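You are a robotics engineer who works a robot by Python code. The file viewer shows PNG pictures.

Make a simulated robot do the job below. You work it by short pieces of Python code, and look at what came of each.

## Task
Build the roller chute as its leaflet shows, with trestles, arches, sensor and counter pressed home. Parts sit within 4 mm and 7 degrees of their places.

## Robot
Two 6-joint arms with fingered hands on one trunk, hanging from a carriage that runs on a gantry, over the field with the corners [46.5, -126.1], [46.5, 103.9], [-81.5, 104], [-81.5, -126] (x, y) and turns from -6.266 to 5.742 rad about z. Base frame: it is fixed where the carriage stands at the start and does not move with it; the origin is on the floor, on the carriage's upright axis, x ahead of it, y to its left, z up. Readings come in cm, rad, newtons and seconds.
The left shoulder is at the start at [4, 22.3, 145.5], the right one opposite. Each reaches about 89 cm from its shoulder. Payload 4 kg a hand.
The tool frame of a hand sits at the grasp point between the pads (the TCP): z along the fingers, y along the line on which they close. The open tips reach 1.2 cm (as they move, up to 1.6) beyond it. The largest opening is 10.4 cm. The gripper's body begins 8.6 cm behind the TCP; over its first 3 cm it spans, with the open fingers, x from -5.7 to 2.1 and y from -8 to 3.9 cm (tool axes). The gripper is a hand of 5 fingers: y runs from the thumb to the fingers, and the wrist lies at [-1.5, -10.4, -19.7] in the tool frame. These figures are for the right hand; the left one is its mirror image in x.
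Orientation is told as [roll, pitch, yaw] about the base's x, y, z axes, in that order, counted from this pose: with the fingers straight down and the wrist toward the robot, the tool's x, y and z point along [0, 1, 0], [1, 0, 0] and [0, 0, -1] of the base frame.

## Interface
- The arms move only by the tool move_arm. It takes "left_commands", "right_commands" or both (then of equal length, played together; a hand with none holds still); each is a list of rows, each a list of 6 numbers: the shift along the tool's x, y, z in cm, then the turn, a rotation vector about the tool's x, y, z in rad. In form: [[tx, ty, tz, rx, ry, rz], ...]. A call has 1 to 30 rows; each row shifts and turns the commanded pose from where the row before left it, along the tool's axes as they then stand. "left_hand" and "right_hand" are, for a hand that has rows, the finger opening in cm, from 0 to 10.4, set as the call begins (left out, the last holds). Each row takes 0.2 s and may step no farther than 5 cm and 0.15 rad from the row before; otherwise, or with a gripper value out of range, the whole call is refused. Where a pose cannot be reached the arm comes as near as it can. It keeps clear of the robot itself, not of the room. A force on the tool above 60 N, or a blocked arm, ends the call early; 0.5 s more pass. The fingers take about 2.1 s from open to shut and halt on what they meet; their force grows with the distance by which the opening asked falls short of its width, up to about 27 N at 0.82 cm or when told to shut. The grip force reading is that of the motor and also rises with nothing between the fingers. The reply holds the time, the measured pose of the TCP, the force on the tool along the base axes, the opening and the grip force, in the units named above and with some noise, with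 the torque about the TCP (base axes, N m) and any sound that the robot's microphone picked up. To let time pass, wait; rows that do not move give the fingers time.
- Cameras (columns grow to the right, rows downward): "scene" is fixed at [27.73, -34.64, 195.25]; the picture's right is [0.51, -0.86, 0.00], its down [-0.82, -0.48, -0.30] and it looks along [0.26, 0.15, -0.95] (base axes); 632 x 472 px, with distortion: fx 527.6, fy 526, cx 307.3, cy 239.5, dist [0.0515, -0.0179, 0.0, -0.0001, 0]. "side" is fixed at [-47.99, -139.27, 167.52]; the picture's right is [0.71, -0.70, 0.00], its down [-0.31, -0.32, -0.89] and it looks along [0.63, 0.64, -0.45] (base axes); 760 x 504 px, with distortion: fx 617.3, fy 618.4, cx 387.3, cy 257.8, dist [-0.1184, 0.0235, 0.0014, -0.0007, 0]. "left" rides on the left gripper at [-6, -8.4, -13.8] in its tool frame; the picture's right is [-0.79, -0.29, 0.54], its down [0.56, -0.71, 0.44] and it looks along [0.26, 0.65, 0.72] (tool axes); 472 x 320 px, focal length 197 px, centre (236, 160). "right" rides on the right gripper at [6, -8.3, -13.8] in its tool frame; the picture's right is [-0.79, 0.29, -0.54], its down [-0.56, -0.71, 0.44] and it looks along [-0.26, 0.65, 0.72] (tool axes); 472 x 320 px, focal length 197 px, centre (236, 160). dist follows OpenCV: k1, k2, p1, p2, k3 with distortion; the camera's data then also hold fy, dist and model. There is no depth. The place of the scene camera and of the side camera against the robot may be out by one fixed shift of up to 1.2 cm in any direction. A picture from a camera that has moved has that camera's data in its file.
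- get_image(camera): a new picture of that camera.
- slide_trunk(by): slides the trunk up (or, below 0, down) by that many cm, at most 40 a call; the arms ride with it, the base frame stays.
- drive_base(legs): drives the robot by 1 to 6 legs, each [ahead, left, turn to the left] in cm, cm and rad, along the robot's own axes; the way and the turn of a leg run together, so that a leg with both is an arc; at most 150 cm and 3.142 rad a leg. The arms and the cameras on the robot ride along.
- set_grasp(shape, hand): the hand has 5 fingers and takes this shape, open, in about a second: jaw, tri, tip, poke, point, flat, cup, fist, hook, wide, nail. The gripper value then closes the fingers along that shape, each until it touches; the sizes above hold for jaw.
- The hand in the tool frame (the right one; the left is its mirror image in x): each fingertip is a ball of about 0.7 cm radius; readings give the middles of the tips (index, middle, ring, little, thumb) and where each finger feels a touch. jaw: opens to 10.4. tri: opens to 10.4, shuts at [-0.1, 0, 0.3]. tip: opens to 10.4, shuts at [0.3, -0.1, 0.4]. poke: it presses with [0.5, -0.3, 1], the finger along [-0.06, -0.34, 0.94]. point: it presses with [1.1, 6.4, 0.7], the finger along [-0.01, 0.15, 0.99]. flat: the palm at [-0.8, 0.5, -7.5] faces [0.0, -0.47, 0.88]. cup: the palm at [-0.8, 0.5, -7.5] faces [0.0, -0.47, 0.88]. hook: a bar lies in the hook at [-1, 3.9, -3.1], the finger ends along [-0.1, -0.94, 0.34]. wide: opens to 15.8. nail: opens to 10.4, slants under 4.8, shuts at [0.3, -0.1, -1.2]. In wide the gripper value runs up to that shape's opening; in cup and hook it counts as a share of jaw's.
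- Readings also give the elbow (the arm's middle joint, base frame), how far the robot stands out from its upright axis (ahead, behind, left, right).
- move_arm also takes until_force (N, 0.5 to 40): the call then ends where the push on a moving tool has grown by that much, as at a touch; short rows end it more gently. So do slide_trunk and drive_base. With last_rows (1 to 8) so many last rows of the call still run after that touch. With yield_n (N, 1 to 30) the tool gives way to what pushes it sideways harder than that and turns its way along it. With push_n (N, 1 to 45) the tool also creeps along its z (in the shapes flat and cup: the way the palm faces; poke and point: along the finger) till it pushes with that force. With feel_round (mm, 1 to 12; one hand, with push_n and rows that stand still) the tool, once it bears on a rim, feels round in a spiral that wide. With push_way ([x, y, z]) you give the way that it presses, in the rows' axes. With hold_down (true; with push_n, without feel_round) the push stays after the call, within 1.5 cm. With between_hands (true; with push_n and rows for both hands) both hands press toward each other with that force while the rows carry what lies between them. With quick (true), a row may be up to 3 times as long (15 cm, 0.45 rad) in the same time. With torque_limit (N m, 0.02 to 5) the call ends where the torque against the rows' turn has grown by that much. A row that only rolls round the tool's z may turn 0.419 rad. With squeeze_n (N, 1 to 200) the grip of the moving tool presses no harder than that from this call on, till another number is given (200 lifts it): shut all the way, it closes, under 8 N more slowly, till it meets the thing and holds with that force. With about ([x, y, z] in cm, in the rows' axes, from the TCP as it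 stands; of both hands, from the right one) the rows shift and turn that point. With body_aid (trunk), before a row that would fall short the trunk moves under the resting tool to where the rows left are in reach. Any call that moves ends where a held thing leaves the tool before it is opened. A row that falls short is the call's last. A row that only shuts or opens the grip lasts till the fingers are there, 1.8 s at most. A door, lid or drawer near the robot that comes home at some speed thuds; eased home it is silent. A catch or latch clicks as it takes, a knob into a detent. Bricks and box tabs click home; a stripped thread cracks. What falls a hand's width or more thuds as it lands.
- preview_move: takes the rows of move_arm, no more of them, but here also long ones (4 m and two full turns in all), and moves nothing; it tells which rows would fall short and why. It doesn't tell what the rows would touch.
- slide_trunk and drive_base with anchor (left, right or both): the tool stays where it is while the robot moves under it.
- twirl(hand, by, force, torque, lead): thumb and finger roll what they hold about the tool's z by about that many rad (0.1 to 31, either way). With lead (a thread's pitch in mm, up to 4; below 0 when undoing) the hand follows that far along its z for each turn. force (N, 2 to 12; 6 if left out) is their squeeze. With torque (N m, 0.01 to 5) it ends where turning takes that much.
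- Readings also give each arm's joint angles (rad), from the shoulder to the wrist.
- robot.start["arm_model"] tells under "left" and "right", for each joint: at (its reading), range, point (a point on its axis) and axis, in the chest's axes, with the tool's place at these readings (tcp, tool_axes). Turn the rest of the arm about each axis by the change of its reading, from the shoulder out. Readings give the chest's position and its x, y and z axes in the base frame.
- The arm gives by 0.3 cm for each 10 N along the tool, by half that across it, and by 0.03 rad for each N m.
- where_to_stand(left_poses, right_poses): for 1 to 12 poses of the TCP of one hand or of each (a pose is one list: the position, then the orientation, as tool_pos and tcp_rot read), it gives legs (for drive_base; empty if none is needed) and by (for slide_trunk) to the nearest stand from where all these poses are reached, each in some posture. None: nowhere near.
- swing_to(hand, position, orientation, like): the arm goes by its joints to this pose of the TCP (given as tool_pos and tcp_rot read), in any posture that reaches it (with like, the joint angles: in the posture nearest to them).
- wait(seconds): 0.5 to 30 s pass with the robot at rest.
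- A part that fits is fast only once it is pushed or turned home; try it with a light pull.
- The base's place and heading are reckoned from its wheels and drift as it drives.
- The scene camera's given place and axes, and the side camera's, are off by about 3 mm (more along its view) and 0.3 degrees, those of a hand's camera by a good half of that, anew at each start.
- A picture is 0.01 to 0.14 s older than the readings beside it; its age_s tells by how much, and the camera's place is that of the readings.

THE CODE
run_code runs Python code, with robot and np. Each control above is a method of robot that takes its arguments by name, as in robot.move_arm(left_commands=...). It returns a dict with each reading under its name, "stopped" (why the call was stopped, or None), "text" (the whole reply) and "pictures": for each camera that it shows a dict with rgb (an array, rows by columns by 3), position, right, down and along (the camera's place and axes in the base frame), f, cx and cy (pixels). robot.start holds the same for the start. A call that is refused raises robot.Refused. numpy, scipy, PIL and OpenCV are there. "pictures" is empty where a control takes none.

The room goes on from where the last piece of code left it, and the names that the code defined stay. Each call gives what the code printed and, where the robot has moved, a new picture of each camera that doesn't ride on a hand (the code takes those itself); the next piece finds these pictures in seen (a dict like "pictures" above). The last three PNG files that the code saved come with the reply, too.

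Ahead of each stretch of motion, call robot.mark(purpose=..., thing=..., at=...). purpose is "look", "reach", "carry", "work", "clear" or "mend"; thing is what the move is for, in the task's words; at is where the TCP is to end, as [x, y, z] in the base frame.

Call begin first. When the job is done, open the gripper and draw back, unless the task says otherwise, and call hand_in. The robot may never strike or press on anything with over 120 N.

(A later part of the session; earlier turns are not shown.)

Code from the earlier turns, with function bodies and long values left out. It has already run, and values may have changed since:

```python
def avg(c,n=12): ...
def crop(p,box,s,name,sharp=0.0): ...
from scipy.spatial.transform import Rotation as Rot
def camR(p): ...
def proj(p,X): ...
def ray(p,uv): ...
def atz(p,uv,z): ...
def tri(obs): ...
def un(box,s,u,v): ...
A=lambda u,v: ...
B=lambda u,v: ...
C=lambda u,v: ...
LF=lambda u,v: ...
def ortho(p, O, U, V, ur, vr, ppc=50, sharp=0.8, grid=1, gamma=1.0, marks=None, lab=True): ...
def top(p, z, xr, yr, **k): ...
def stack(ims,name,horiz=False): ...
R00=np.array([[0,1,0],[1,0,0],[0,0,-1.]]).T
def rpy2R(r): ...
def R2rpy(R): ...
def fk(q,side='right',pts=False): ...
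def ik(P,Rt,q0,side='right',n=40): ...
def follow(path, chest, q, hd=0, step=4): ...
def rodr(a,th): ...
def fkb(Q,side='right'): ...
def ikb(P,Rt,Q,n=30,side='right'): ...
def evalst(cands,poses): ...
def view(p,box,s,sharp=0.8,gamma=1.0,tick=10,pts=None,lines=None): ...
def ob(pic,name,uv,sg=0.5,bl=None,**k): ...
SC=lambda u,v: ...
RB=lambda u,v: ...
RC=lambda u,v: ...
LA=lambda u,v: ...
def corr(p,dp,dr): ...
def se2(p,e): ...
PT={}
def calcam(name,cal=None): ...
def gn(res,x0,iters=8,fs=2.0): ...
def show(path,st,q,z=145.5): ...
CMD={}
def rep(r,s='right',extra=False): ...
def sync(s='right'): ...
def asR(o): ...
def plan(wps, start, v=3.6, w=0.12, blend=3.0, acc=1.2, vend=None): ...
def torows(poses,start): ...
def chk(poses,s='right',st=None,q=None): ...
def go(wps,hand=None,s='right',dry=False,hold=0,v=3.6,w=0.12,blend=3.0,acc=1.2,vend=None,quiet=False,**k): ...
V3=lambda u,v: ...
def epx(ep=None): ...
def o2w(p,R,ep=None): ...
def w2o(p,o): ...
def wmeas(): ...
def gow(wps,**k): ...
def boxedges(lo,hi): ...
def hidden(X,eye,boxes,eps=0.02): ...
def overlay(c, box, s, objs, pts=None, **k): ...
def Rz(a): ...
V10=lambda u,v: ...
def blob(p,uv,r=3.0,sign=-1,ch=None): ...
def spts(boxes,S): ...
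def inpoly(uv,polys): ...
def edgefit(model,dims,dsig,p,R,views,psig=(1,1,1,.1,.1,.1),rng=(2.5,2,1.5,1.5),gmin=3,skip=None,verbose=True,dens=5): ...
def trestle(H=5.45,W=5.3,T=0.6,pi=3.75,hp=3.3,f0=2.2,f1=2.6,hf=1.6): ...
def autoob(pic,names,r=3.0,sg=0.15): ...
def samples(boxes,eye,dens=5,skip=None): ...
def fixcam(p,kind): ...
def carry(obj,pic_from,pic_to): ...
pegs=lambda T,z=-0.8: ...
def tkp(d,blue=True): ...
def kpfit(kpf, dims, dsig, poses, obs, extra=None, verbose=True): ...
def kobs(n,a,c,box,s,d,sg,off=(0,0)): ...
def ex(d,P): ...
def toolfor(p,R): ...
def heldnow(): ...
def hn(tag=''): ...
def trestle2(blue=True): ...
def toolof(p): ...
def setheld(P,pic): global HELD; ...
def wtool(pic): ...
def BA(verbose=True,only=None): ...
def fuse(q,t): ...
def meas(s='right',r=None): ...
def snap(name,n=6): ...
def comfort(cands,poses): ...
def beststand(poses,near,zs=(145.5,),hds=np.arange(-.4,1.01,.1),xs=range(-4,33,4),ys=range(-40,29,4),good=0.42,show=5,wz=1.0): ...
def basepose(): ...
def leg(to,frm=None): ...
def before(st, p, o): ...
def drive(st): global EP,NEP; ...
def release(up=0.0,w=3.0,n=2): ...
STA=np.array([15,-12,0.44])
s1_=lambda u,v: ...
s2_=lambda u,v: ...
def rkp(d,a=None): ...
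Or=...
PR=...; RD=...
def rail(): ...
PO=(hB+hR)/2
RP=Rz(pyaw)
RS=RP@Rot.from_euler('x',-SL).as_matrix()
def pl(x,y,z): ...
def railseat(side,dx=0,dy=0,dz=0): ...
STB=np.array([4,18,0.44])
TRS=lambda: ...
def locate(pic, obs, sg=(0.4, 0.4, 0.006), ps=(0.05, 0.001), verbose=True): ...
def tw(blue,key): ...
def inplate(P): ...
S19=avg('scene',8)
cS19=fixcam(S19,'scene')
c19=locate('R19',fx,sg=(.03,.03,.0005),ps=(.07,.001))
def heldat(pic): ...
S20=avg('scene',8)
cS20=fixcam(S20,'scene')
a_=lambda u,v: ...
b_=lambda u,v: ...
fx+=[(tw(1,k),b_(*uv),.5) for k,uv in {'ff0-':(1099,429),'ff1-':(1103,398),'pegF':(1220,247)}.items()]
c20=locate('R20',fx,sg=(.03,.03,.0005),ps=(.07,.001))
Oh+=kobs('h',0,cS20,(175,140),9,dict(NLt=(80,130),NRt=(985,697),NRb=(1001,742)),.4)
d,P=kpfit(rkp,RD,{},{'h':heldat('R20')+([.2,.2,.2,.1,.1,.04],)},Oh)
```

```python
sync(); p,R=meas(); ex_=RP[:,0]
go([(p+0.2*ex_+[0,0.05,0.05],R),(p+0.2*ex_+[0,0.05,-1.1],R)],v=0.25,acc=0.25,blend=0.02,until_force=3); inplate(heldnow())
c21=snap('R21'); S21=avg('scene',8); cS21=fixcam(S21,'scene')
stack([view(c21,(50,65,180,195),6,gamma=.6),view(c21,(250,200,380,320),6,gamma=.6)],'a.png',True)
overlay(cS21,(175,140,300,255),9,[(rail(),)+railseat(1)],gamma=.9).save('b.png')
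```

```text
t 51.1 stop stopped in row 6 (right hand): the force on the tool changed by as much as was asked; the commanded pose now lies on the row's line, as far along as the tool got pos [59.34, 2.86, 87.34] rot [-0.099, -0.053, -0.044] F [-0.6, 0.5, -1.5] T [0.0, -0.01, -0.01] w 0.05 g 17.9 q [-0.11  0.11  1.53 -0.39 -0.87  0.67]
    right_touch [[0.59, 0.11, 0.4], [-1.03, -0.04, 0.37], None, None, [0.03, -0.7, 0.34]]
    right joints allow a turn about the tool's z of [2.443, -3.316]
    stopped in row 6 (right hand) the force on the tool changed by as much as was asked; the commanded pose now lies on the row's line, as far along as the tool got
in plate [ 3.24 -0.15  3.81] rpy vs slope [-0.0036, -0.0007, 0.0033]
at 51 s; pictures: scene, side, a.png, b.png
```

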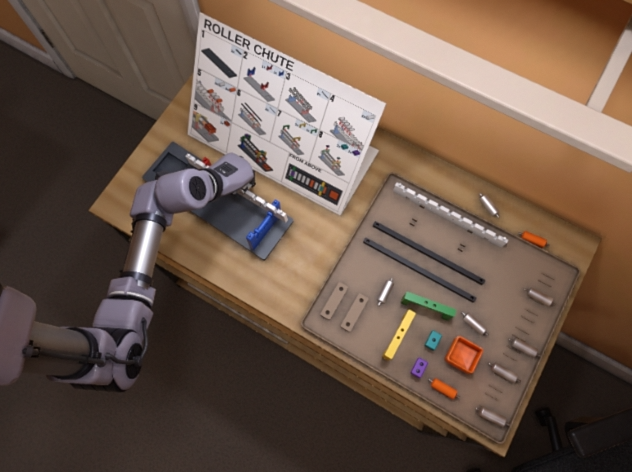

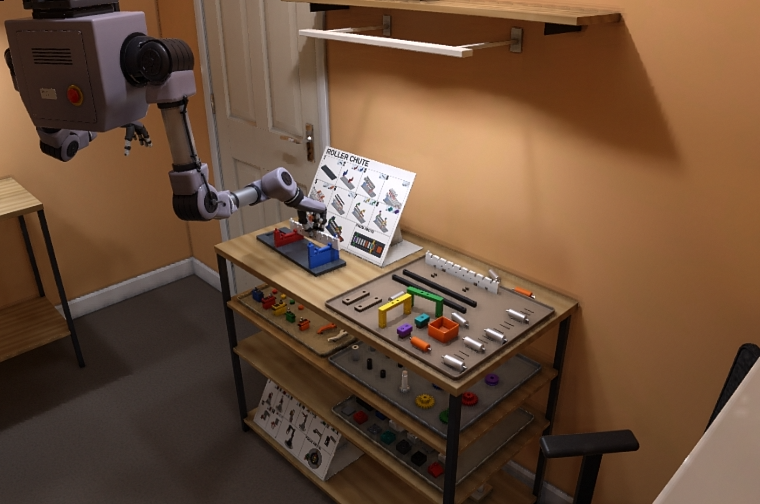

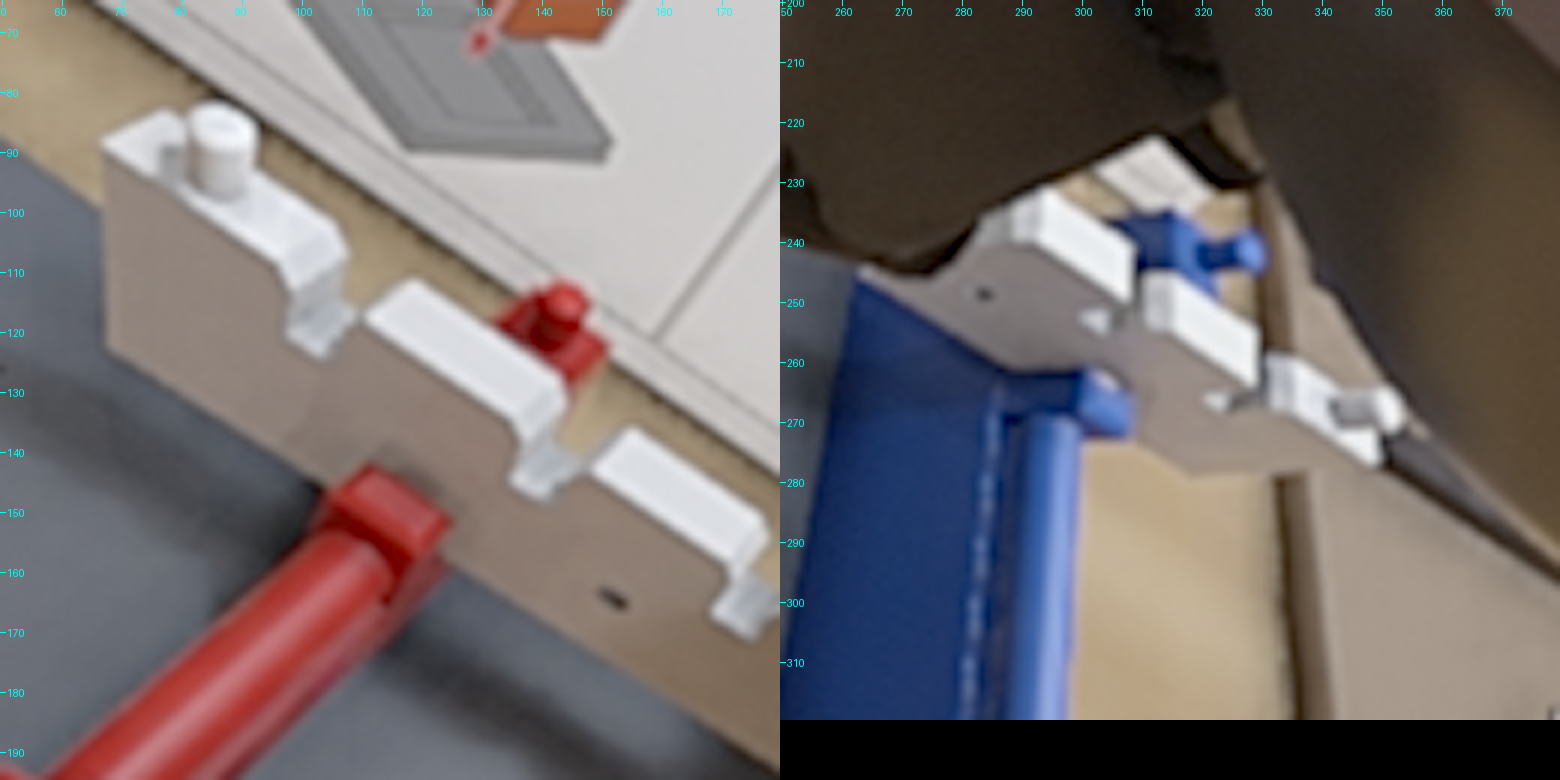

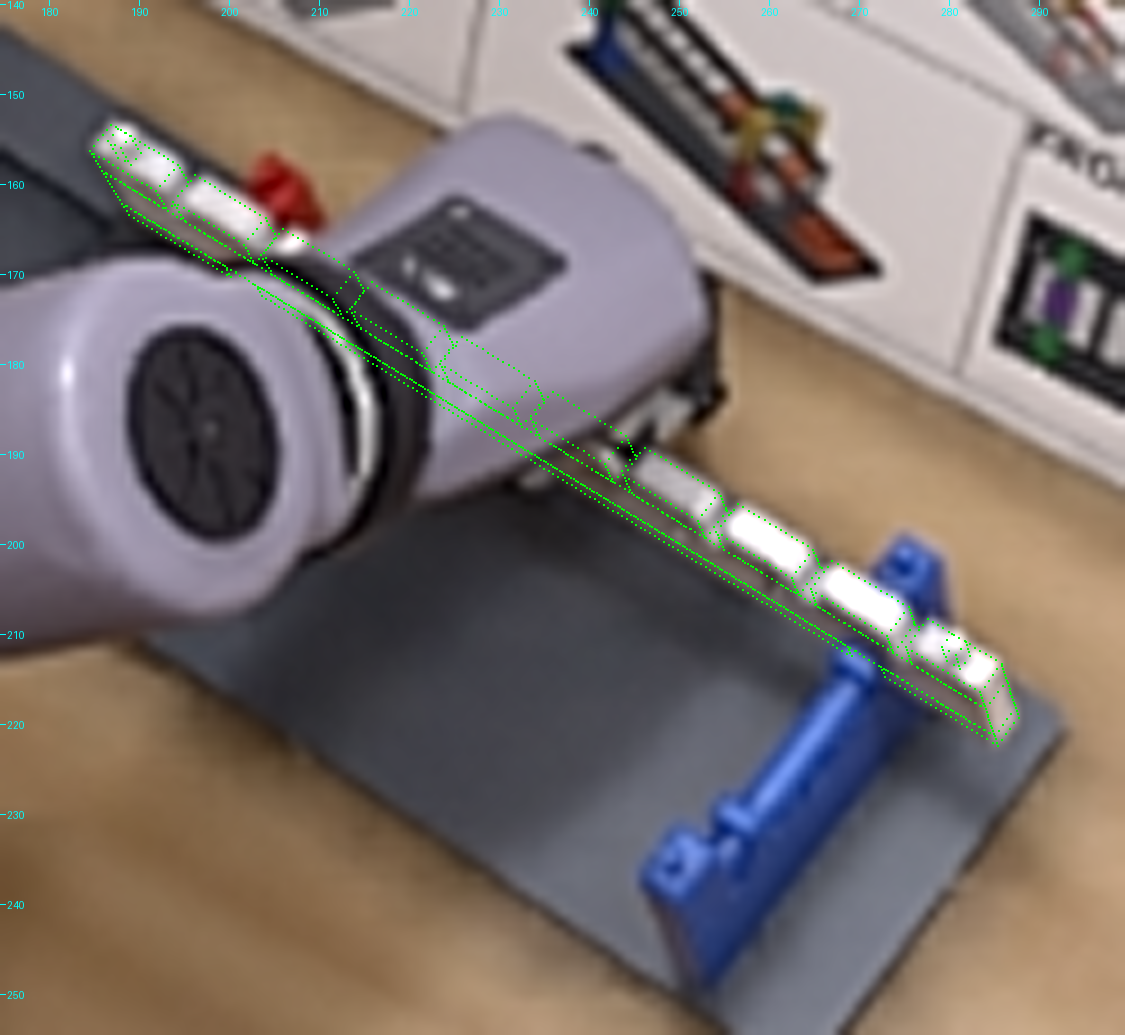

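```python
robot.mark(purpose='clear',thing='rail',at=[59.3,2.8,93])
release(0.0,3.0,2)
robot.mark(purpose='reach',thing='rail',at=[79.15,-40.5,82.6])
pw,Rw=wmeas()
gow([(pw+[0,0,5],Rw),([59.3,-2.5,94],0.015)],v=3.6,acc=1.2,blend=2.5)
S22=avg('scene',8); D22=avg('side',8)
drive(STA)
gow([([76.5,-39,92],0.015),([79.15,-40.5,87.5],0.015)],v=3.6,acc=1.2,vend=0.6,blend=3,hold=2)
c22=snap('R22'); S22=avg('scene',8); cS22=fixcam(S22,'scene')
overlay(c22,(50,80,330,290),5,[(rail(),)+PR['b']]).save('a.png')
overlay(cS22,(175,140,300,255),9,[(rail(),)+railseat(1)],gamma=.9).save('b.png')
```

```text
t 52.8 stop None pos [59.44, 2.78, 87.21] rot [-0.099, -0.053, -0.044] F [1.1, -0.2, 0.1] T [0.03, -0.05, 0.02] w 2.91 g 0.1 q [-0.11  0.11  1.53 -0.39 -0.87  0.67]
    right_mean force [-0.63, 0.22, 0.01]
    right joints allow a turn about the tool's z of [2.443, -3.316]
t 54.3 stop None pos [59.29, -2.55, 93.9] rot [0.0, 0.005, 0.009] F [-0.9, -0.1, -1.0] T [0.01, 0.03, -0.02] w 2.91 g 0.0 q [-0.22  0.4   1.83  0.03 -1.04  0.63]
    right joints allow a turn about the tool's z of [1.92, -2.443]
   err mm [-0.22  0.01 -0.5 ] mrad [ 1.53  1.22 -4.37]
t 56.6 stop None pos [70.26, -32.54, 93.95] rot [0.0, 0.005, 0.007] F [-0.1, -1.1, 0.1] T [0.04, -0.01, 0.01] w 2.91 g 0.0 q [-0.22  0.39  1.83  0.02 -1.04  0.63]
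base [ 14.64 -11.84   0.44]
t 58.6 stop None pos [79.03, -40.56, 87.42] rot [0.002, 0.005, 0.018] F [0.1, 0.5, -0.5] T [0.0, -0.01, 0.01] w 2.91 g 0.0 q [ 0.01  0.51  1.29  0.27 -0.73  0.42]
    right_mean force [0.5, -0.24, 0.1]
    right joints allow a turn about the tool's z of [1.92, -1.222]
   err mm [ 0.04 -0.42 -1.69] mrad [1.79 3.2  3.3 ]
at 59 s; pictures: scene, side, a.png, b.png
```

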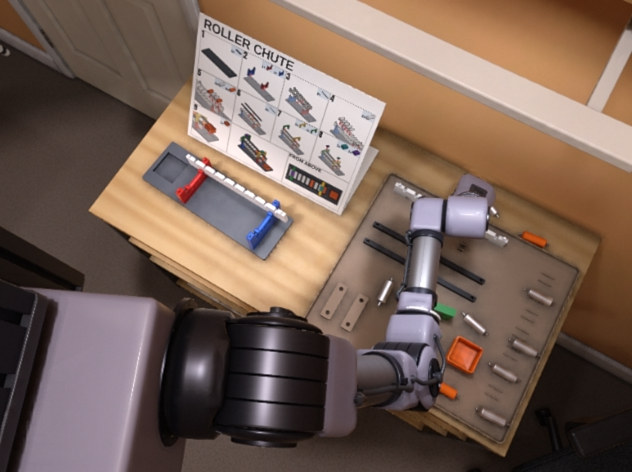

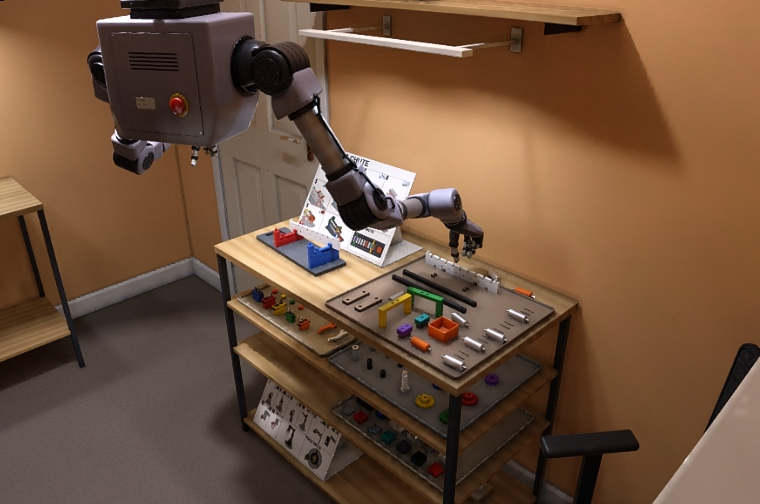

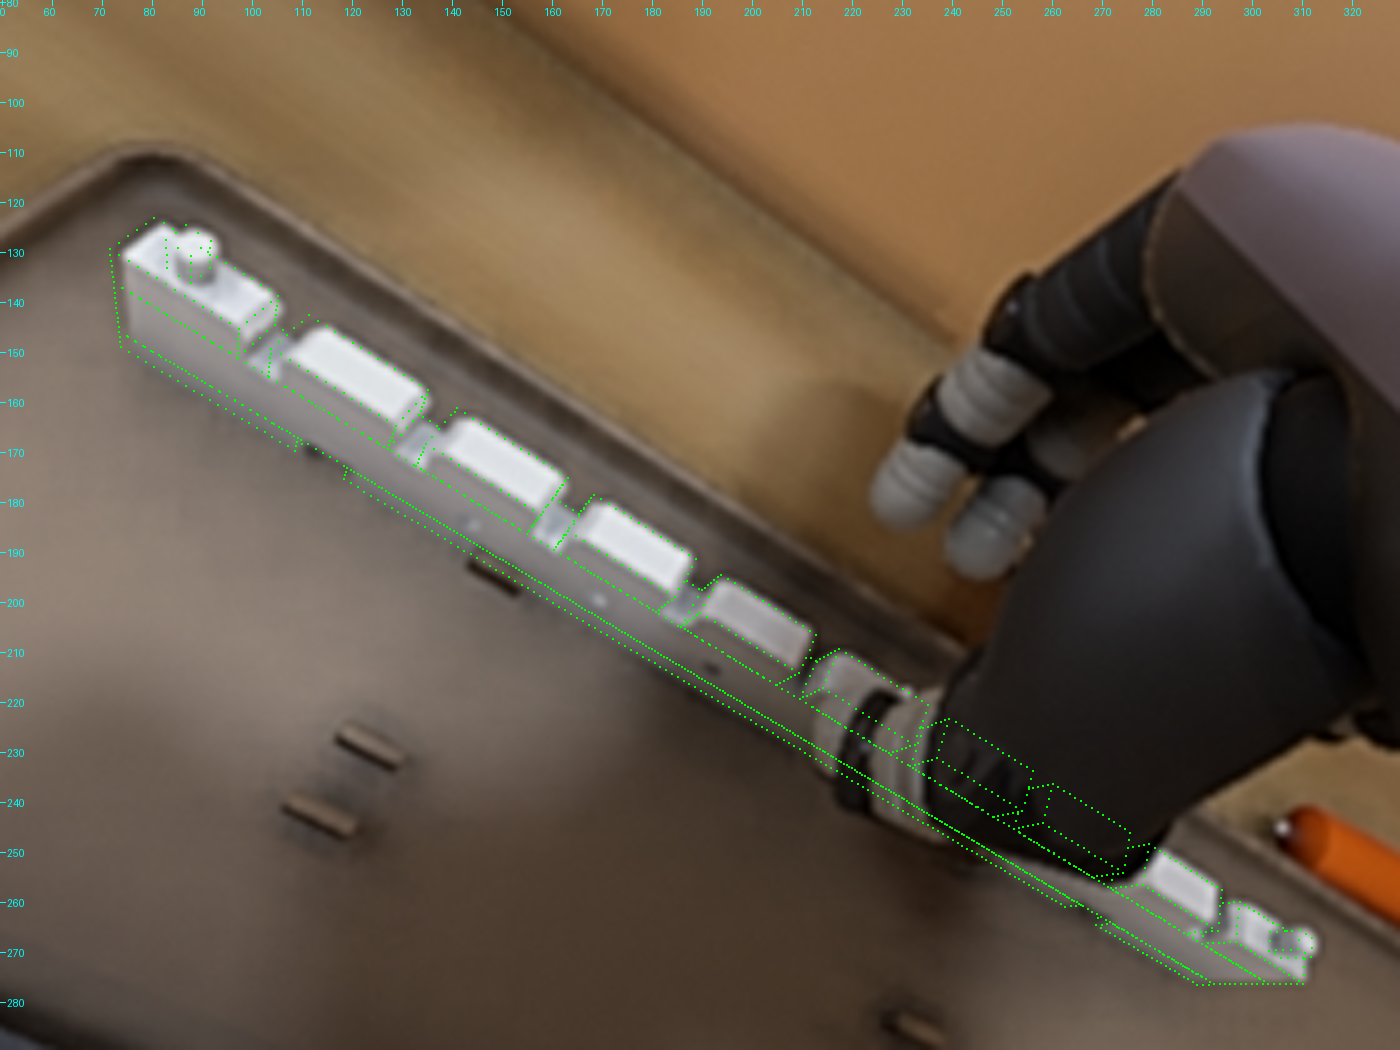

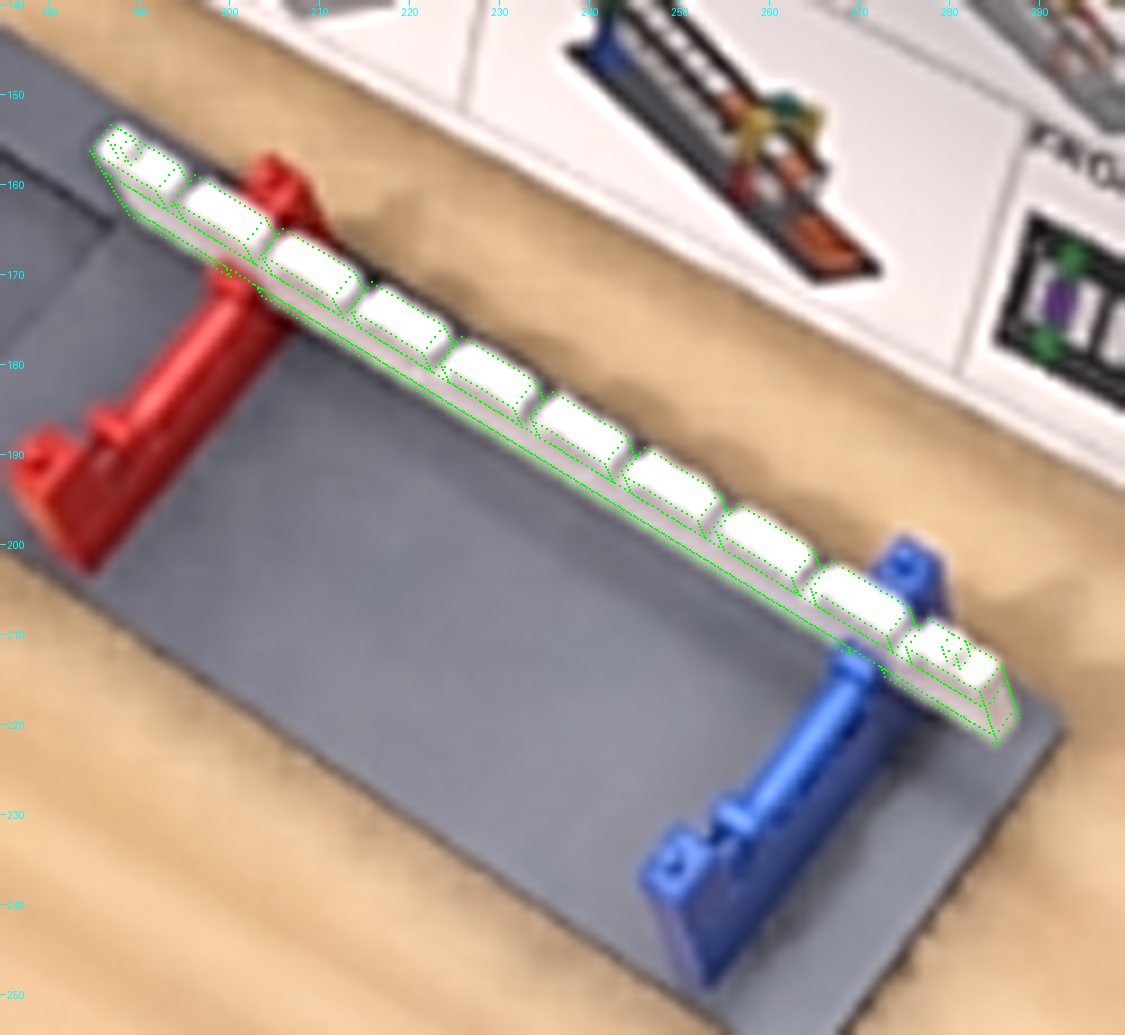

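```python
def rw(P,k): return P[0]+P[1]@np.array(rkp(RD)[k])
fx=[(rw(PR['b'],k),un((50,80),5,*uv),.4) for k,uv in dict(pinL=(196,245),NLt=(121,256),FLt=(163,222),pinR=(1305,942),NRt=(1305,982),s0=(260,372),s1=(411,460),s2=(547,542)).items()]
c22=locate('R22',fx)
CMD['right']=w2o(*wtool('R22'))
gow([([79.22,-40.57,82.6],0.017)],v=2.2,acc=1.0,vend=0.5,hold=1)
r=robot.move_arm(right_commands=[[0]*6],right_hand=0.0,squeeze_n=18); rep(r); print(r['right_fingertips'])
c23=snap('R23'); H1=HELD
robot.mark(purpose='carry',thing='rail',at=list(toolfor(*railseat(-1))[0]))
sync(); pw,Rw=wmeas()
tR=toolfor(*railseat(-1))[1]
gow([(pw+[0,0,4.5],Rw),([64.5,-32,94.5],tR)],v=3.2,acc=0.8,blend=2.5)
c24=snap('R24'); overlay(c24,(50,50,380,290),4,[(rail(),)+heldnow()]).save('a.png')
```

```text
ep [0.0415, 0.0852, 0.0013] pic [ 0.3 -0.2 -0.4 -0.  -0.2  0. ] res (0.3,0.1) (-0.4,-0.4) (0.1,0.1) (0.4,0.0) (-0.0,-0.1) (0.2,-0.3) (-0.3,0.1) (-0.1,0.4)
t 59.9 stop None pos [79.05, -40.79, 82.71] rot [-0.005, 0.001, 0.017] F [0.3, 1.4, 0.2] T [-0.01, -0.01, 0.0] w 2.91 g 0.1 q [ 0.09  0.44  1.06  0.25 -0.58  0.34]
    right joints allow a turn about the tool's z of [1.571, -0.873]
   err mm [-0.98  0.35  1.17] mrad [-3.6  -0.43  1.93]
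t 62.0 stop None pos [79.1, -40.77, 82.76] rot [-0.003, 0.001, 0.018] F [0.3, 0.3, 0.3] T [-0.01, -0.01, 0.02] w 0.17 g 16.9 q [ 0.09  0.44  1.06  0.25 -0.58  0.34]
    right_mean force [0.26, 0.04, 0.21]
    right_touch [[0.54, 0.18, 0.38], [-1.08, 0.19, 0.41], None, None, [0.0, -0.6, 0.3]]
    right joints allow a turn about the tool's z of [1.571, -0.873]
[[0.59, 0.73, 0.39], [-1.11, 0.55, 0.43], [-2.64, -0.66, -6.19], [-4.23, -0.9, -6.62], [0.07, -1.12, 0.35]]
t 64.7 stop None pos [64.45, -32.07, 94.39] rot [-0.087, -0.055, -0.051] F [0.5, -0.3, -0.7] T [0.03, 0.01, -0.01] w 0.17 g 18.3 q [-0.36  0.24  1.95 -0.27 -1.06  0.68]
    right_touch [[0.66, 0.14, 0.36], [-0.97, 0.09, 0.45], None, None, [-0.09, -0.6, 0.35]]
    right joints allow a turn about the tool's z of [1.745, -2.618]
   err mm [-0.36  0.8  -0.8 ] mrad [ 7.54 -0.91 -2.34]
at 65 s; pictures: scene, side, a.png
```

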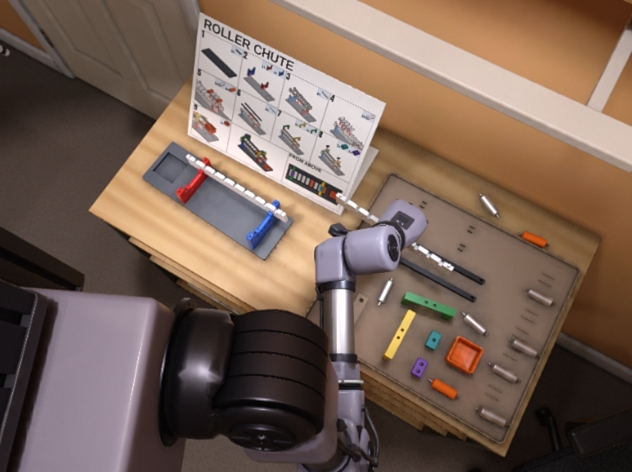

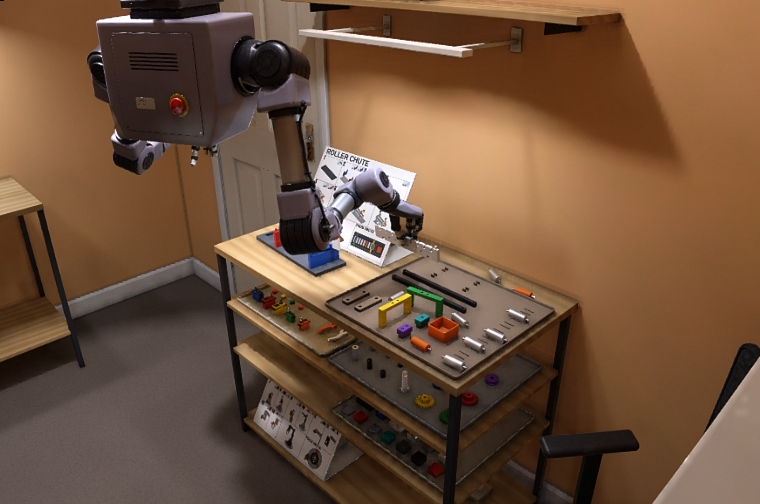

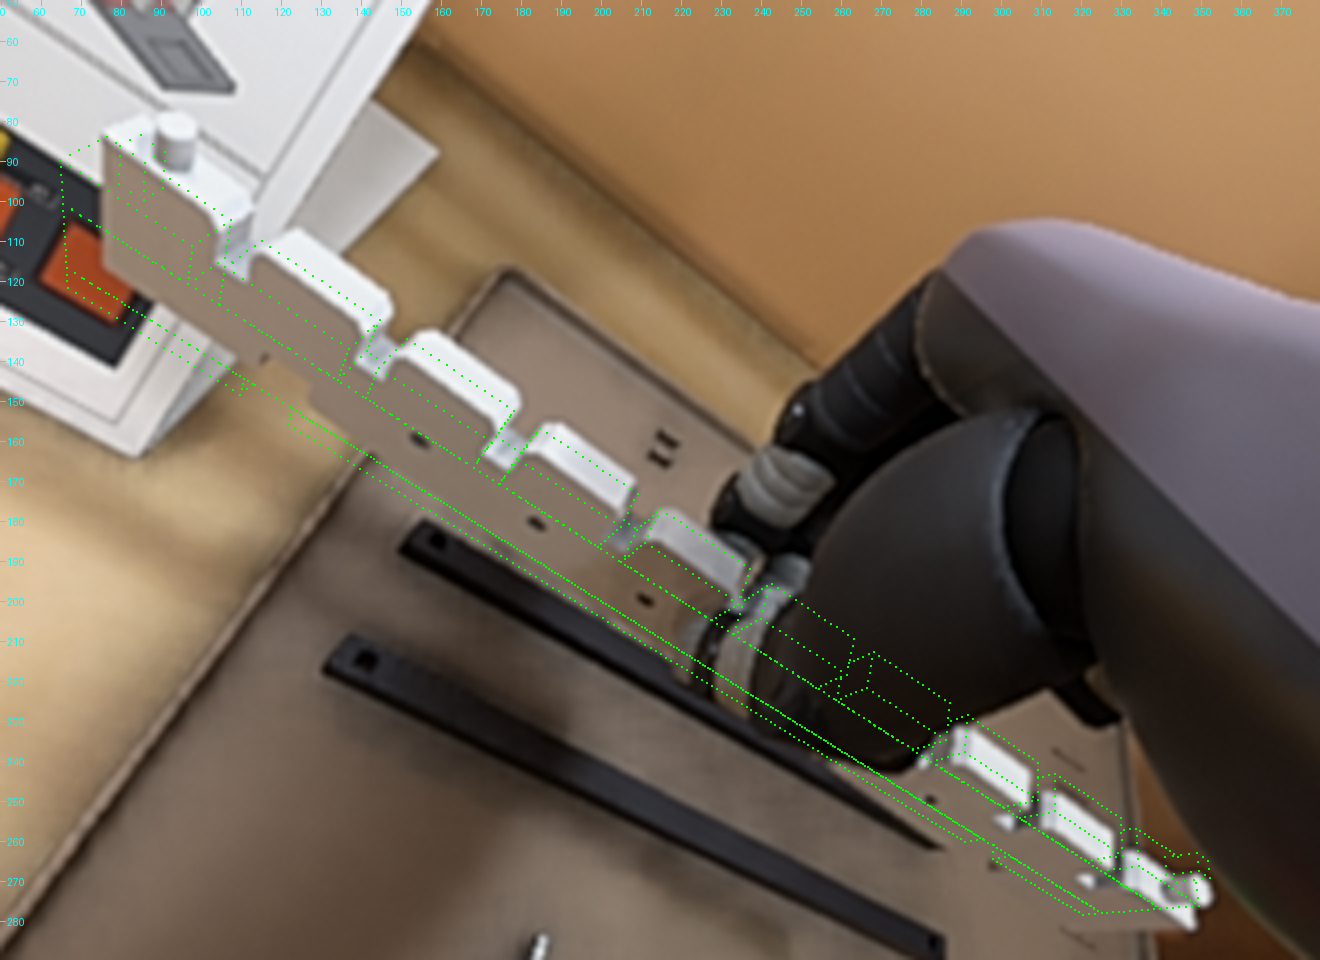

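```python
Oh=kobs('h',0,c24,(50,50),4,dict(pinL=(176,124),NLt=(101,134),NLb=(101,268),s0=(230,273),s1=(368,372),s2=(498,464),pinR=(1203,890),NRt=(1196,931),NRb=(1066,922),s7=(1005,824),s8=(1087,882)),.5)
d,P=kpfit(rkp,RD,{},{'h':heldat('R24')+([.15,.15,.15,.05,.05,.1],)},Oh); setheld(P['h'],'R24'); print(HELD[0],Rot.from_matrix(R00@HELD[1]).as_euler('xyz'))
drive(STB)
tp,tR=toolfor(*railseat(-1,dx=0.25,dz=3.5)); pw,Rw=wmeas(); print(pw,tp)
gow([(tp+[0,0,2.0],tR),(tp,tR)],v=2.5,acc=0.9,vend=0.5,blend=1.8,hold=2); inplate(heldnow())
c25=snap('R25'); S25=avg('scene',8); cS25=fixcam(S25,'scene'); D25=avg('side',8); cD25=fixcam(D25,'side')
view(c25,(50,60,220,220),8,gamma=.6).save('a.png')
view(c25,(240,190,380,310),9,gamma=.6).save('b.png')
stack([view(cS25,(152,158,182,188),16,gamma=.9),view(cS25,(245,212,275,242),16,gamma=.9),overlay(cD25,(262,200,332,260),8,[(rail(),)+heldnow()])],'c.png',True)
```

```text
h [ 64.35 -32.08  92.31] [-0.0771, -0.0355, -0.1087] sd [0.031, 0.018, 0.025, 0.003, 0.011, 0.002]
h/pinL(0.2,1.0) h/NLt(-0.9,0.4) h/NLb(0.0,-1.9) h/s0(0.0,-0.2) h/s1(0.5,-0.1) h/s2(-0.0,-0.3) h/pinR(-0.8,-0.2) h/NRt(-0.8,-0.5) h/NRb(2.4,2.1) h/s7(0.4,0.1) h/s8(0.2,0.1) cost 38.0
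[ 0.02 -0.22  2.11] [ 0.01  0.02 -0.06]
t 66.6 stop None pos [53.63, -2.14, 94.46] rot [-0.095, -0.058, -0.05] F [-0.2, 0.9, -0.4] T [-0.06, -0.02, -0.02] w 0.17 g 18.3 q [-0.36  0.24  1.95 -0.28 -1.06  0.68]
    right_touch [[0.63, 0.22, 0.41], [-1.0, 0.06, 0.37], None, None, [-0.05, -0.53, 0.35]]
base [ 3.91 18.29  0.44]
[53.67 -2.02 94.46] [53.08  3.4  90.69]
t 68.3 stop None pos [53.04, 3.18, 90.69] rot [-0.111, -0.017, -0.01] F [0.1, 0.7, -0.7] T [0.03, 0.04, -0.04] w 0.23 g 18.1 q [-0.27  0.04  1.81 -0.39 -1.01  0.55]
    right_mean force [0.38, 0.6, -1.39]
    right_touch [[0.6, 0.29, 0.45], [-0.96, 0.11, 0.21], None, None, [-0.1, -0.51, 0.28]]
    right joints allow a turn about the tool's z of [1.92, -2.443]
   err mm [-0.06 -0.76  0.21] mrad [-1.58  1.49  0.54]
in plate [-2.9 -0.1  7.2] rpy vs slope [-0.0017, 0.0013, 0.0007]
at 68 s; pictures: scene, side, a.png, b.png, c.png
```

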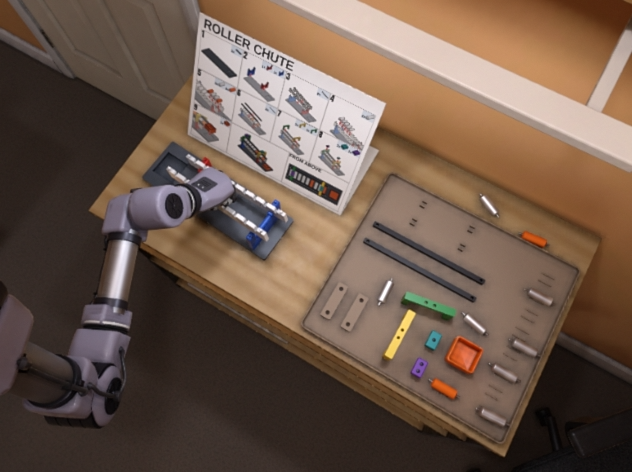

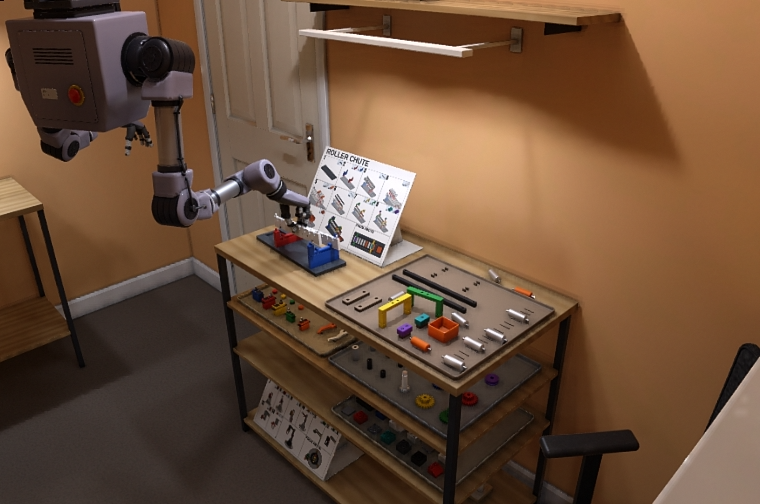

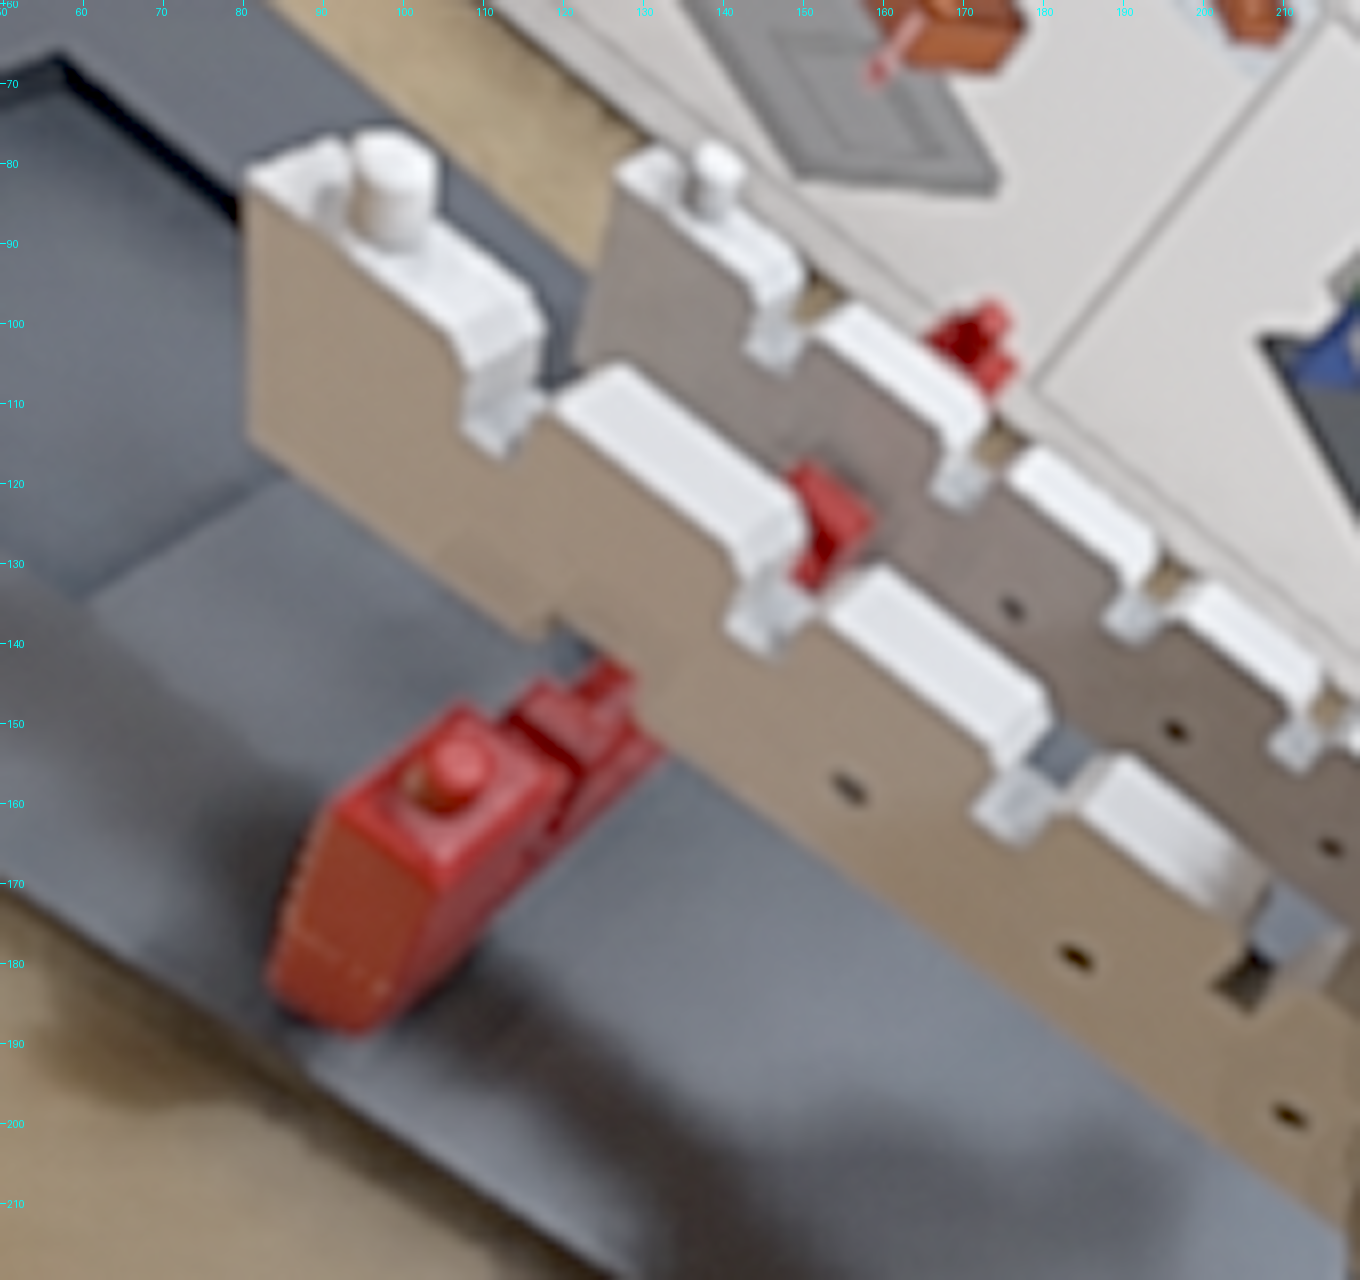

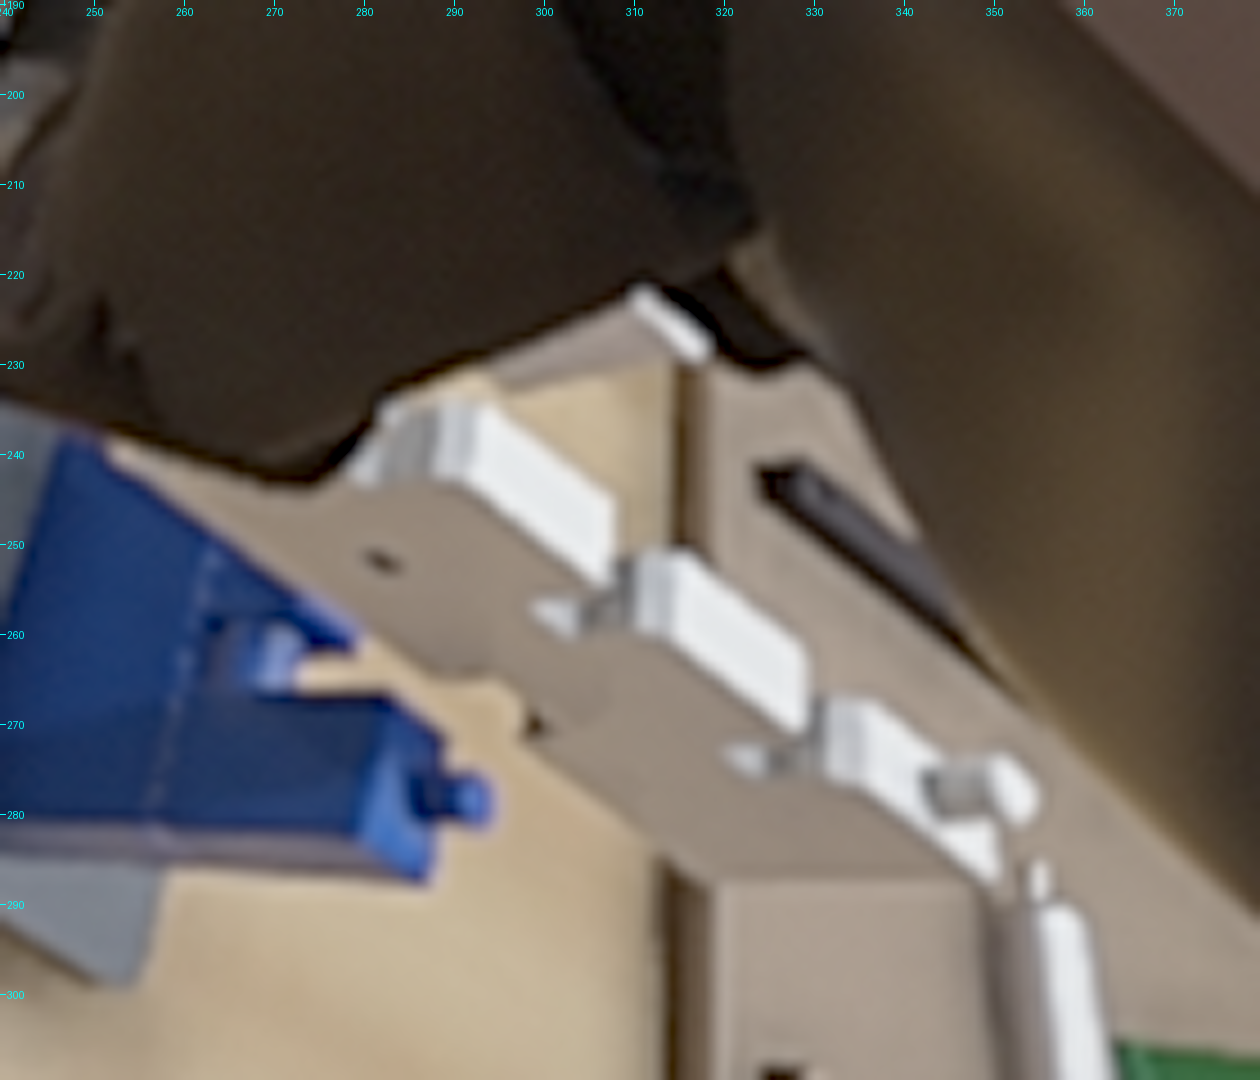

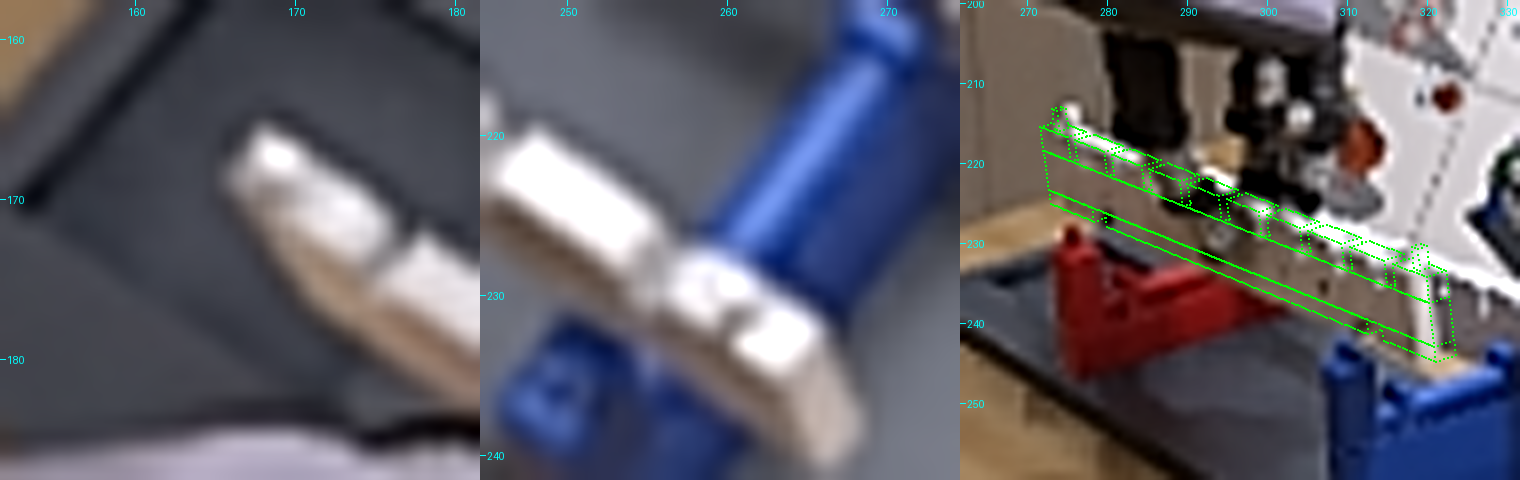

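```python
a_=lambda u,v: un((50,60),8,u,v); b_=lambda u,v: un((240,190),9,u,v)
fx=[(tw(0,k),a_(*uv),.45) for k,uv in {'pegN':(460,768),'BL':(323,803),'FL':(436,884),'FR':(572,780),'BR':(463,701),'pegF':(993,316)}.items()]
fx+=[(tw(1,k),b_(*uv),.45) for k,uv in {'pegN':(472,800),'BL':(356,830),'FL':(430,885),'BR':(388,697),'FR':(446,741)}.items()]
c25=locate('R25',fx)
Oh=kobs('h',0,c25,(50,60),8,dict(pinL=(395,152),NLt=(243,173),FLt=(333,133),NLb=(245,436),s0=(483,443),s1=(748,643),s2=(996,828),nL=(603,650)),.4)+kobs('h',0,c25,(240,190),9,dict(pinR=(1015,790),NRt=(1001,885),NRb=(695,881),s7=(552,622),s8=(742,765)),.4)
Oh+=kobs('h',0,cS25,(152,158),16,dict(pinL=(278,155)),.25)+kobs('h',0,cS25,(245,212),16,dict(NRt=(787,373),FRt=(822,325),NRb=(827,473)),.3,(480,0))
Oh+=kobs('h',0,cD25,(262,200),8,dict(pinL=(1072,108),NRb=(1425,366)),.3,(960,0))
Of=kobs('f',0,c25,(50,60),8,dict(pinL=(718,160),NLt=(612,175),FLt=(660,146),s0=(768,358),s1=(951,498),s2=(1124,632),s3=(1287,762)),.4)+kobs('f',0,c25,(240,190),9,dict(NRt=(702,366)),.5)
Of+=kobs('f',0,cS22,(175,140),9,dict(NLt=(95,150),FLt=(116,124),NRt=(982,688),FRt=(1001,662),NRb=(1002,738)),.35)
RD2,P=kpfit(rkp,RD,dict(L=.1,T=.05,H=.3,P=.02,py=.1,ph=.1,nh=.3,sd=.2),{'h':heldat('R25')+([.3,.2,.2,.03,.05,.08],),'f':railseat(1)+([.1,.1,.2,.003,.03,.01],),'a':PR['a']+([.1,.1,.3,.001,.002,.01],),'b':PR['b']+([.1,.1,.3,.001,.002,.01],)},Oh+Of+[o for o in Or if o[3] not in('NLb','NRb') or o[0]=='b'])
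inplate(P['h']); inplate(P['f'])
```

```text
ep [0.163, 0.0169, 0.0026] pic [-0.5  0.3  0.6 -0.1  0.4 -0.2] res (-0.1,-0.7) (1.1,0.8) (0.7,0.2) (-1.4,-0.3) (-0.2,0.4) (0.1,-0.3) (0.1,0.1) (0.2,1.0) (-0.6,0.2) (-0.6,-0.9) (-0.1,-0.5)
{'L': (13.68, 0.01), 'T': (0.43, 0.01), 'H': (3.48, 0.03), 'P': (2.81, 0.0), 'py': (12.73, 0.02), 'ph': (0.86, 0.02), 'nh': (0.68, 0.05), 'sd': (1.06, 0.03)}
h [52.96  3.1  88.38] [-0.1196, 0.0018, -0.1088] sd [0.024, 0.012, 0.035, 0.002, 0.007, 0.001]
f [59.06  2.68 84.92] [-0.1038, -0.0186, -0.0678] sd [0.054, 0.016, 0.05, 0.002, 0.016, 0.002]
a [ 74.04 -40.55  80.42] [-0.0002, -0.0008, 0.0005] sd [0.019, 0.012, 0.046, 0.001, 0.002, 0.001]
b [ 78.97 -40.58  80.54] [0.0001, -0.0008, 0.0014] sd [0.032, 0.015, 0.058, 0.001, 0.002, 0.001]
h/pinL(-0.4,0.4) h/NLt(-0.0,-0.3) h/FLt(-0.2,0.3) h/NLb(0.3,-0.4) h/s0(0.4,0.0) h/s1(0.2,-0.2) h/s2(-0.1,-0.1) h/nL(-0.8,-0.4) h/pinR(-0.3,-0.1) h/NRt(-0.7,-0.2) h/NRb(1.6,0.5) h/s7(0.2,0.1) h/s8(0.2,0.2) h/pinL(-0.0,-0.1) h/NRt(0.0,0.2) h/FRt(0.5,-0.1) h/NRb(0.5,0.1) h/pinL(0.0,0.3) h/NRb(-0.1,-0.1) f/pinL(-0.1,-0.1) f/NLt(-0.0,-0.5) f/FLt(0.0,-0.4) f/s0(-0.2,0.3) f/s1(-0.0,0.4) f/s2(0.0,0.3) f/s3(0.1,-0.3) f/NRt(0.0,-0.4) f/NLt(-0.0,-0.0) f/FLt(-0.0,0.0) f/NRt(0.0,0.3) f/FRt(0.2,-0.0) f/NRb(0.1,0.8) a/pinL(0.1,-0.2) a/NLt(0.1,0.0) a/FLt(-0.0,0.0) a/s0(-0.1,-0.0) a/s1(0.1,0.3) a/s2(-0.0,0.5) a/pinR(0.2,0.8) a/NRt(-0.2,-0.3) b/pinL(0.4,-0.2) b/NLt(0.3,-0.1) b/FLt(0.1,0.2) b/NLb(-0.4,0.3) b/s0(-0.3,-0.4) b/s1(0.0,0.0) b/nL(0.1,0.2) a/pinL(-0.0,-0.2) a/NLt(0.1,-0.7) a/FLt(-0.0,0.0) b/pinL(-0.0,0.2) b/NLt(0.2,-0.4) b/FLt(0.1,0.1) b/NLb(-0.2,-0.0) b/nL(-0.3,0.1) a/pinR(0.2,0.1) a/NRt(-0.2,-0.6) a/FRt(-0.4,-0.5) b/pinR(0.3,0.3) b/NRt(0.1,-0.4) b/FRt(-0.1,-0.2) b/NRb(-0.4,-0.1) b/nR(0.2,0.1) a/pinL(0.0,0.2) a/pinR(-0.0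,-0.5) b/pinL(0.1,0.2) b/pinR(-0.5,-1.0) b/NRb(-0.2,0.6) cost 88.7
in plate [-2.83 -0.1   6.97] rpy vs slope [-0.0189, 0.0059, -0.0401]
in plate [ 3.28 -0.1   3.51] rpy vs slope [-0.0029, -0.0186, -0.0014]
at 68 s; pictures: none, as the robot has not moved
```

```python
RD=RD2; PFAR=P['f']
def railseat(side,dx=0,dy=0,dz=0): return pl(side*3.17+dx,-0.08,3.5)+RS@np.array([0,dy,0])+[0,0,dz],RS
setheld(P['h'],'R25'); CMD['right']=w2o(*wtool('R25'))
gow([toolfor(*railseat(-1,dx=0.22,dz=3.15)),toolfor(*railseat(-1,dx=0.18,dz=1.8))],v=0.6,acc=0.45,blend=0.15,hold=2,until_force=3); inplate(heldnow())
c26=snap('R26'); S26=avg('scene',8); cS26=fixcam(S26,'scene')
overlay(c26,(60,60,200,200),8,[(rail(),)+heldnow()],gamma=.6).save('a.png')
overlay(c26,(250,210,370,310),9,[(rail(),)+heldnow()],gamma=.6).save('b.png')
stack([overlay(cS26,(160,163,192,200),14,[(rail(),)+heldnow()],gamma=.9),overlay(cS26,(242,217,272,247),16,[(rail(),)+heldnow()],gamma=.9)],'c.png',True)
```

```text
t 69.9 stop None pos [52.93, 3.15, 89.01] rot [-0.099, -0.02, 0.029] F [-0.3, -0.3, -1.5] T [-0.01, 0.02, -0.01] w 0.22 g 18.1 q [-0.28  0.05  1.77 -0.37 -0.93  0.55]
    right_mean force [0.4, 0.01, -0.56]
    right_touch [[0.56, 0.19, 0.4], [-0.99, 0.03, 0.35], None, None, [-0.02, -0.63, 0.29]]
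    right joints allow a turn about the tool's z of [2.094, -2.618]
   err mm [1.07 0.59 0.57] mrad [-7.27 -2.71 -1.73]
in plate [-2.88 -0.03  5.36] rpy vs slope [-0.0071, -0.003, -0.002]
at 70 s; pictures: scene, side, a.png, b.png, c.png
```

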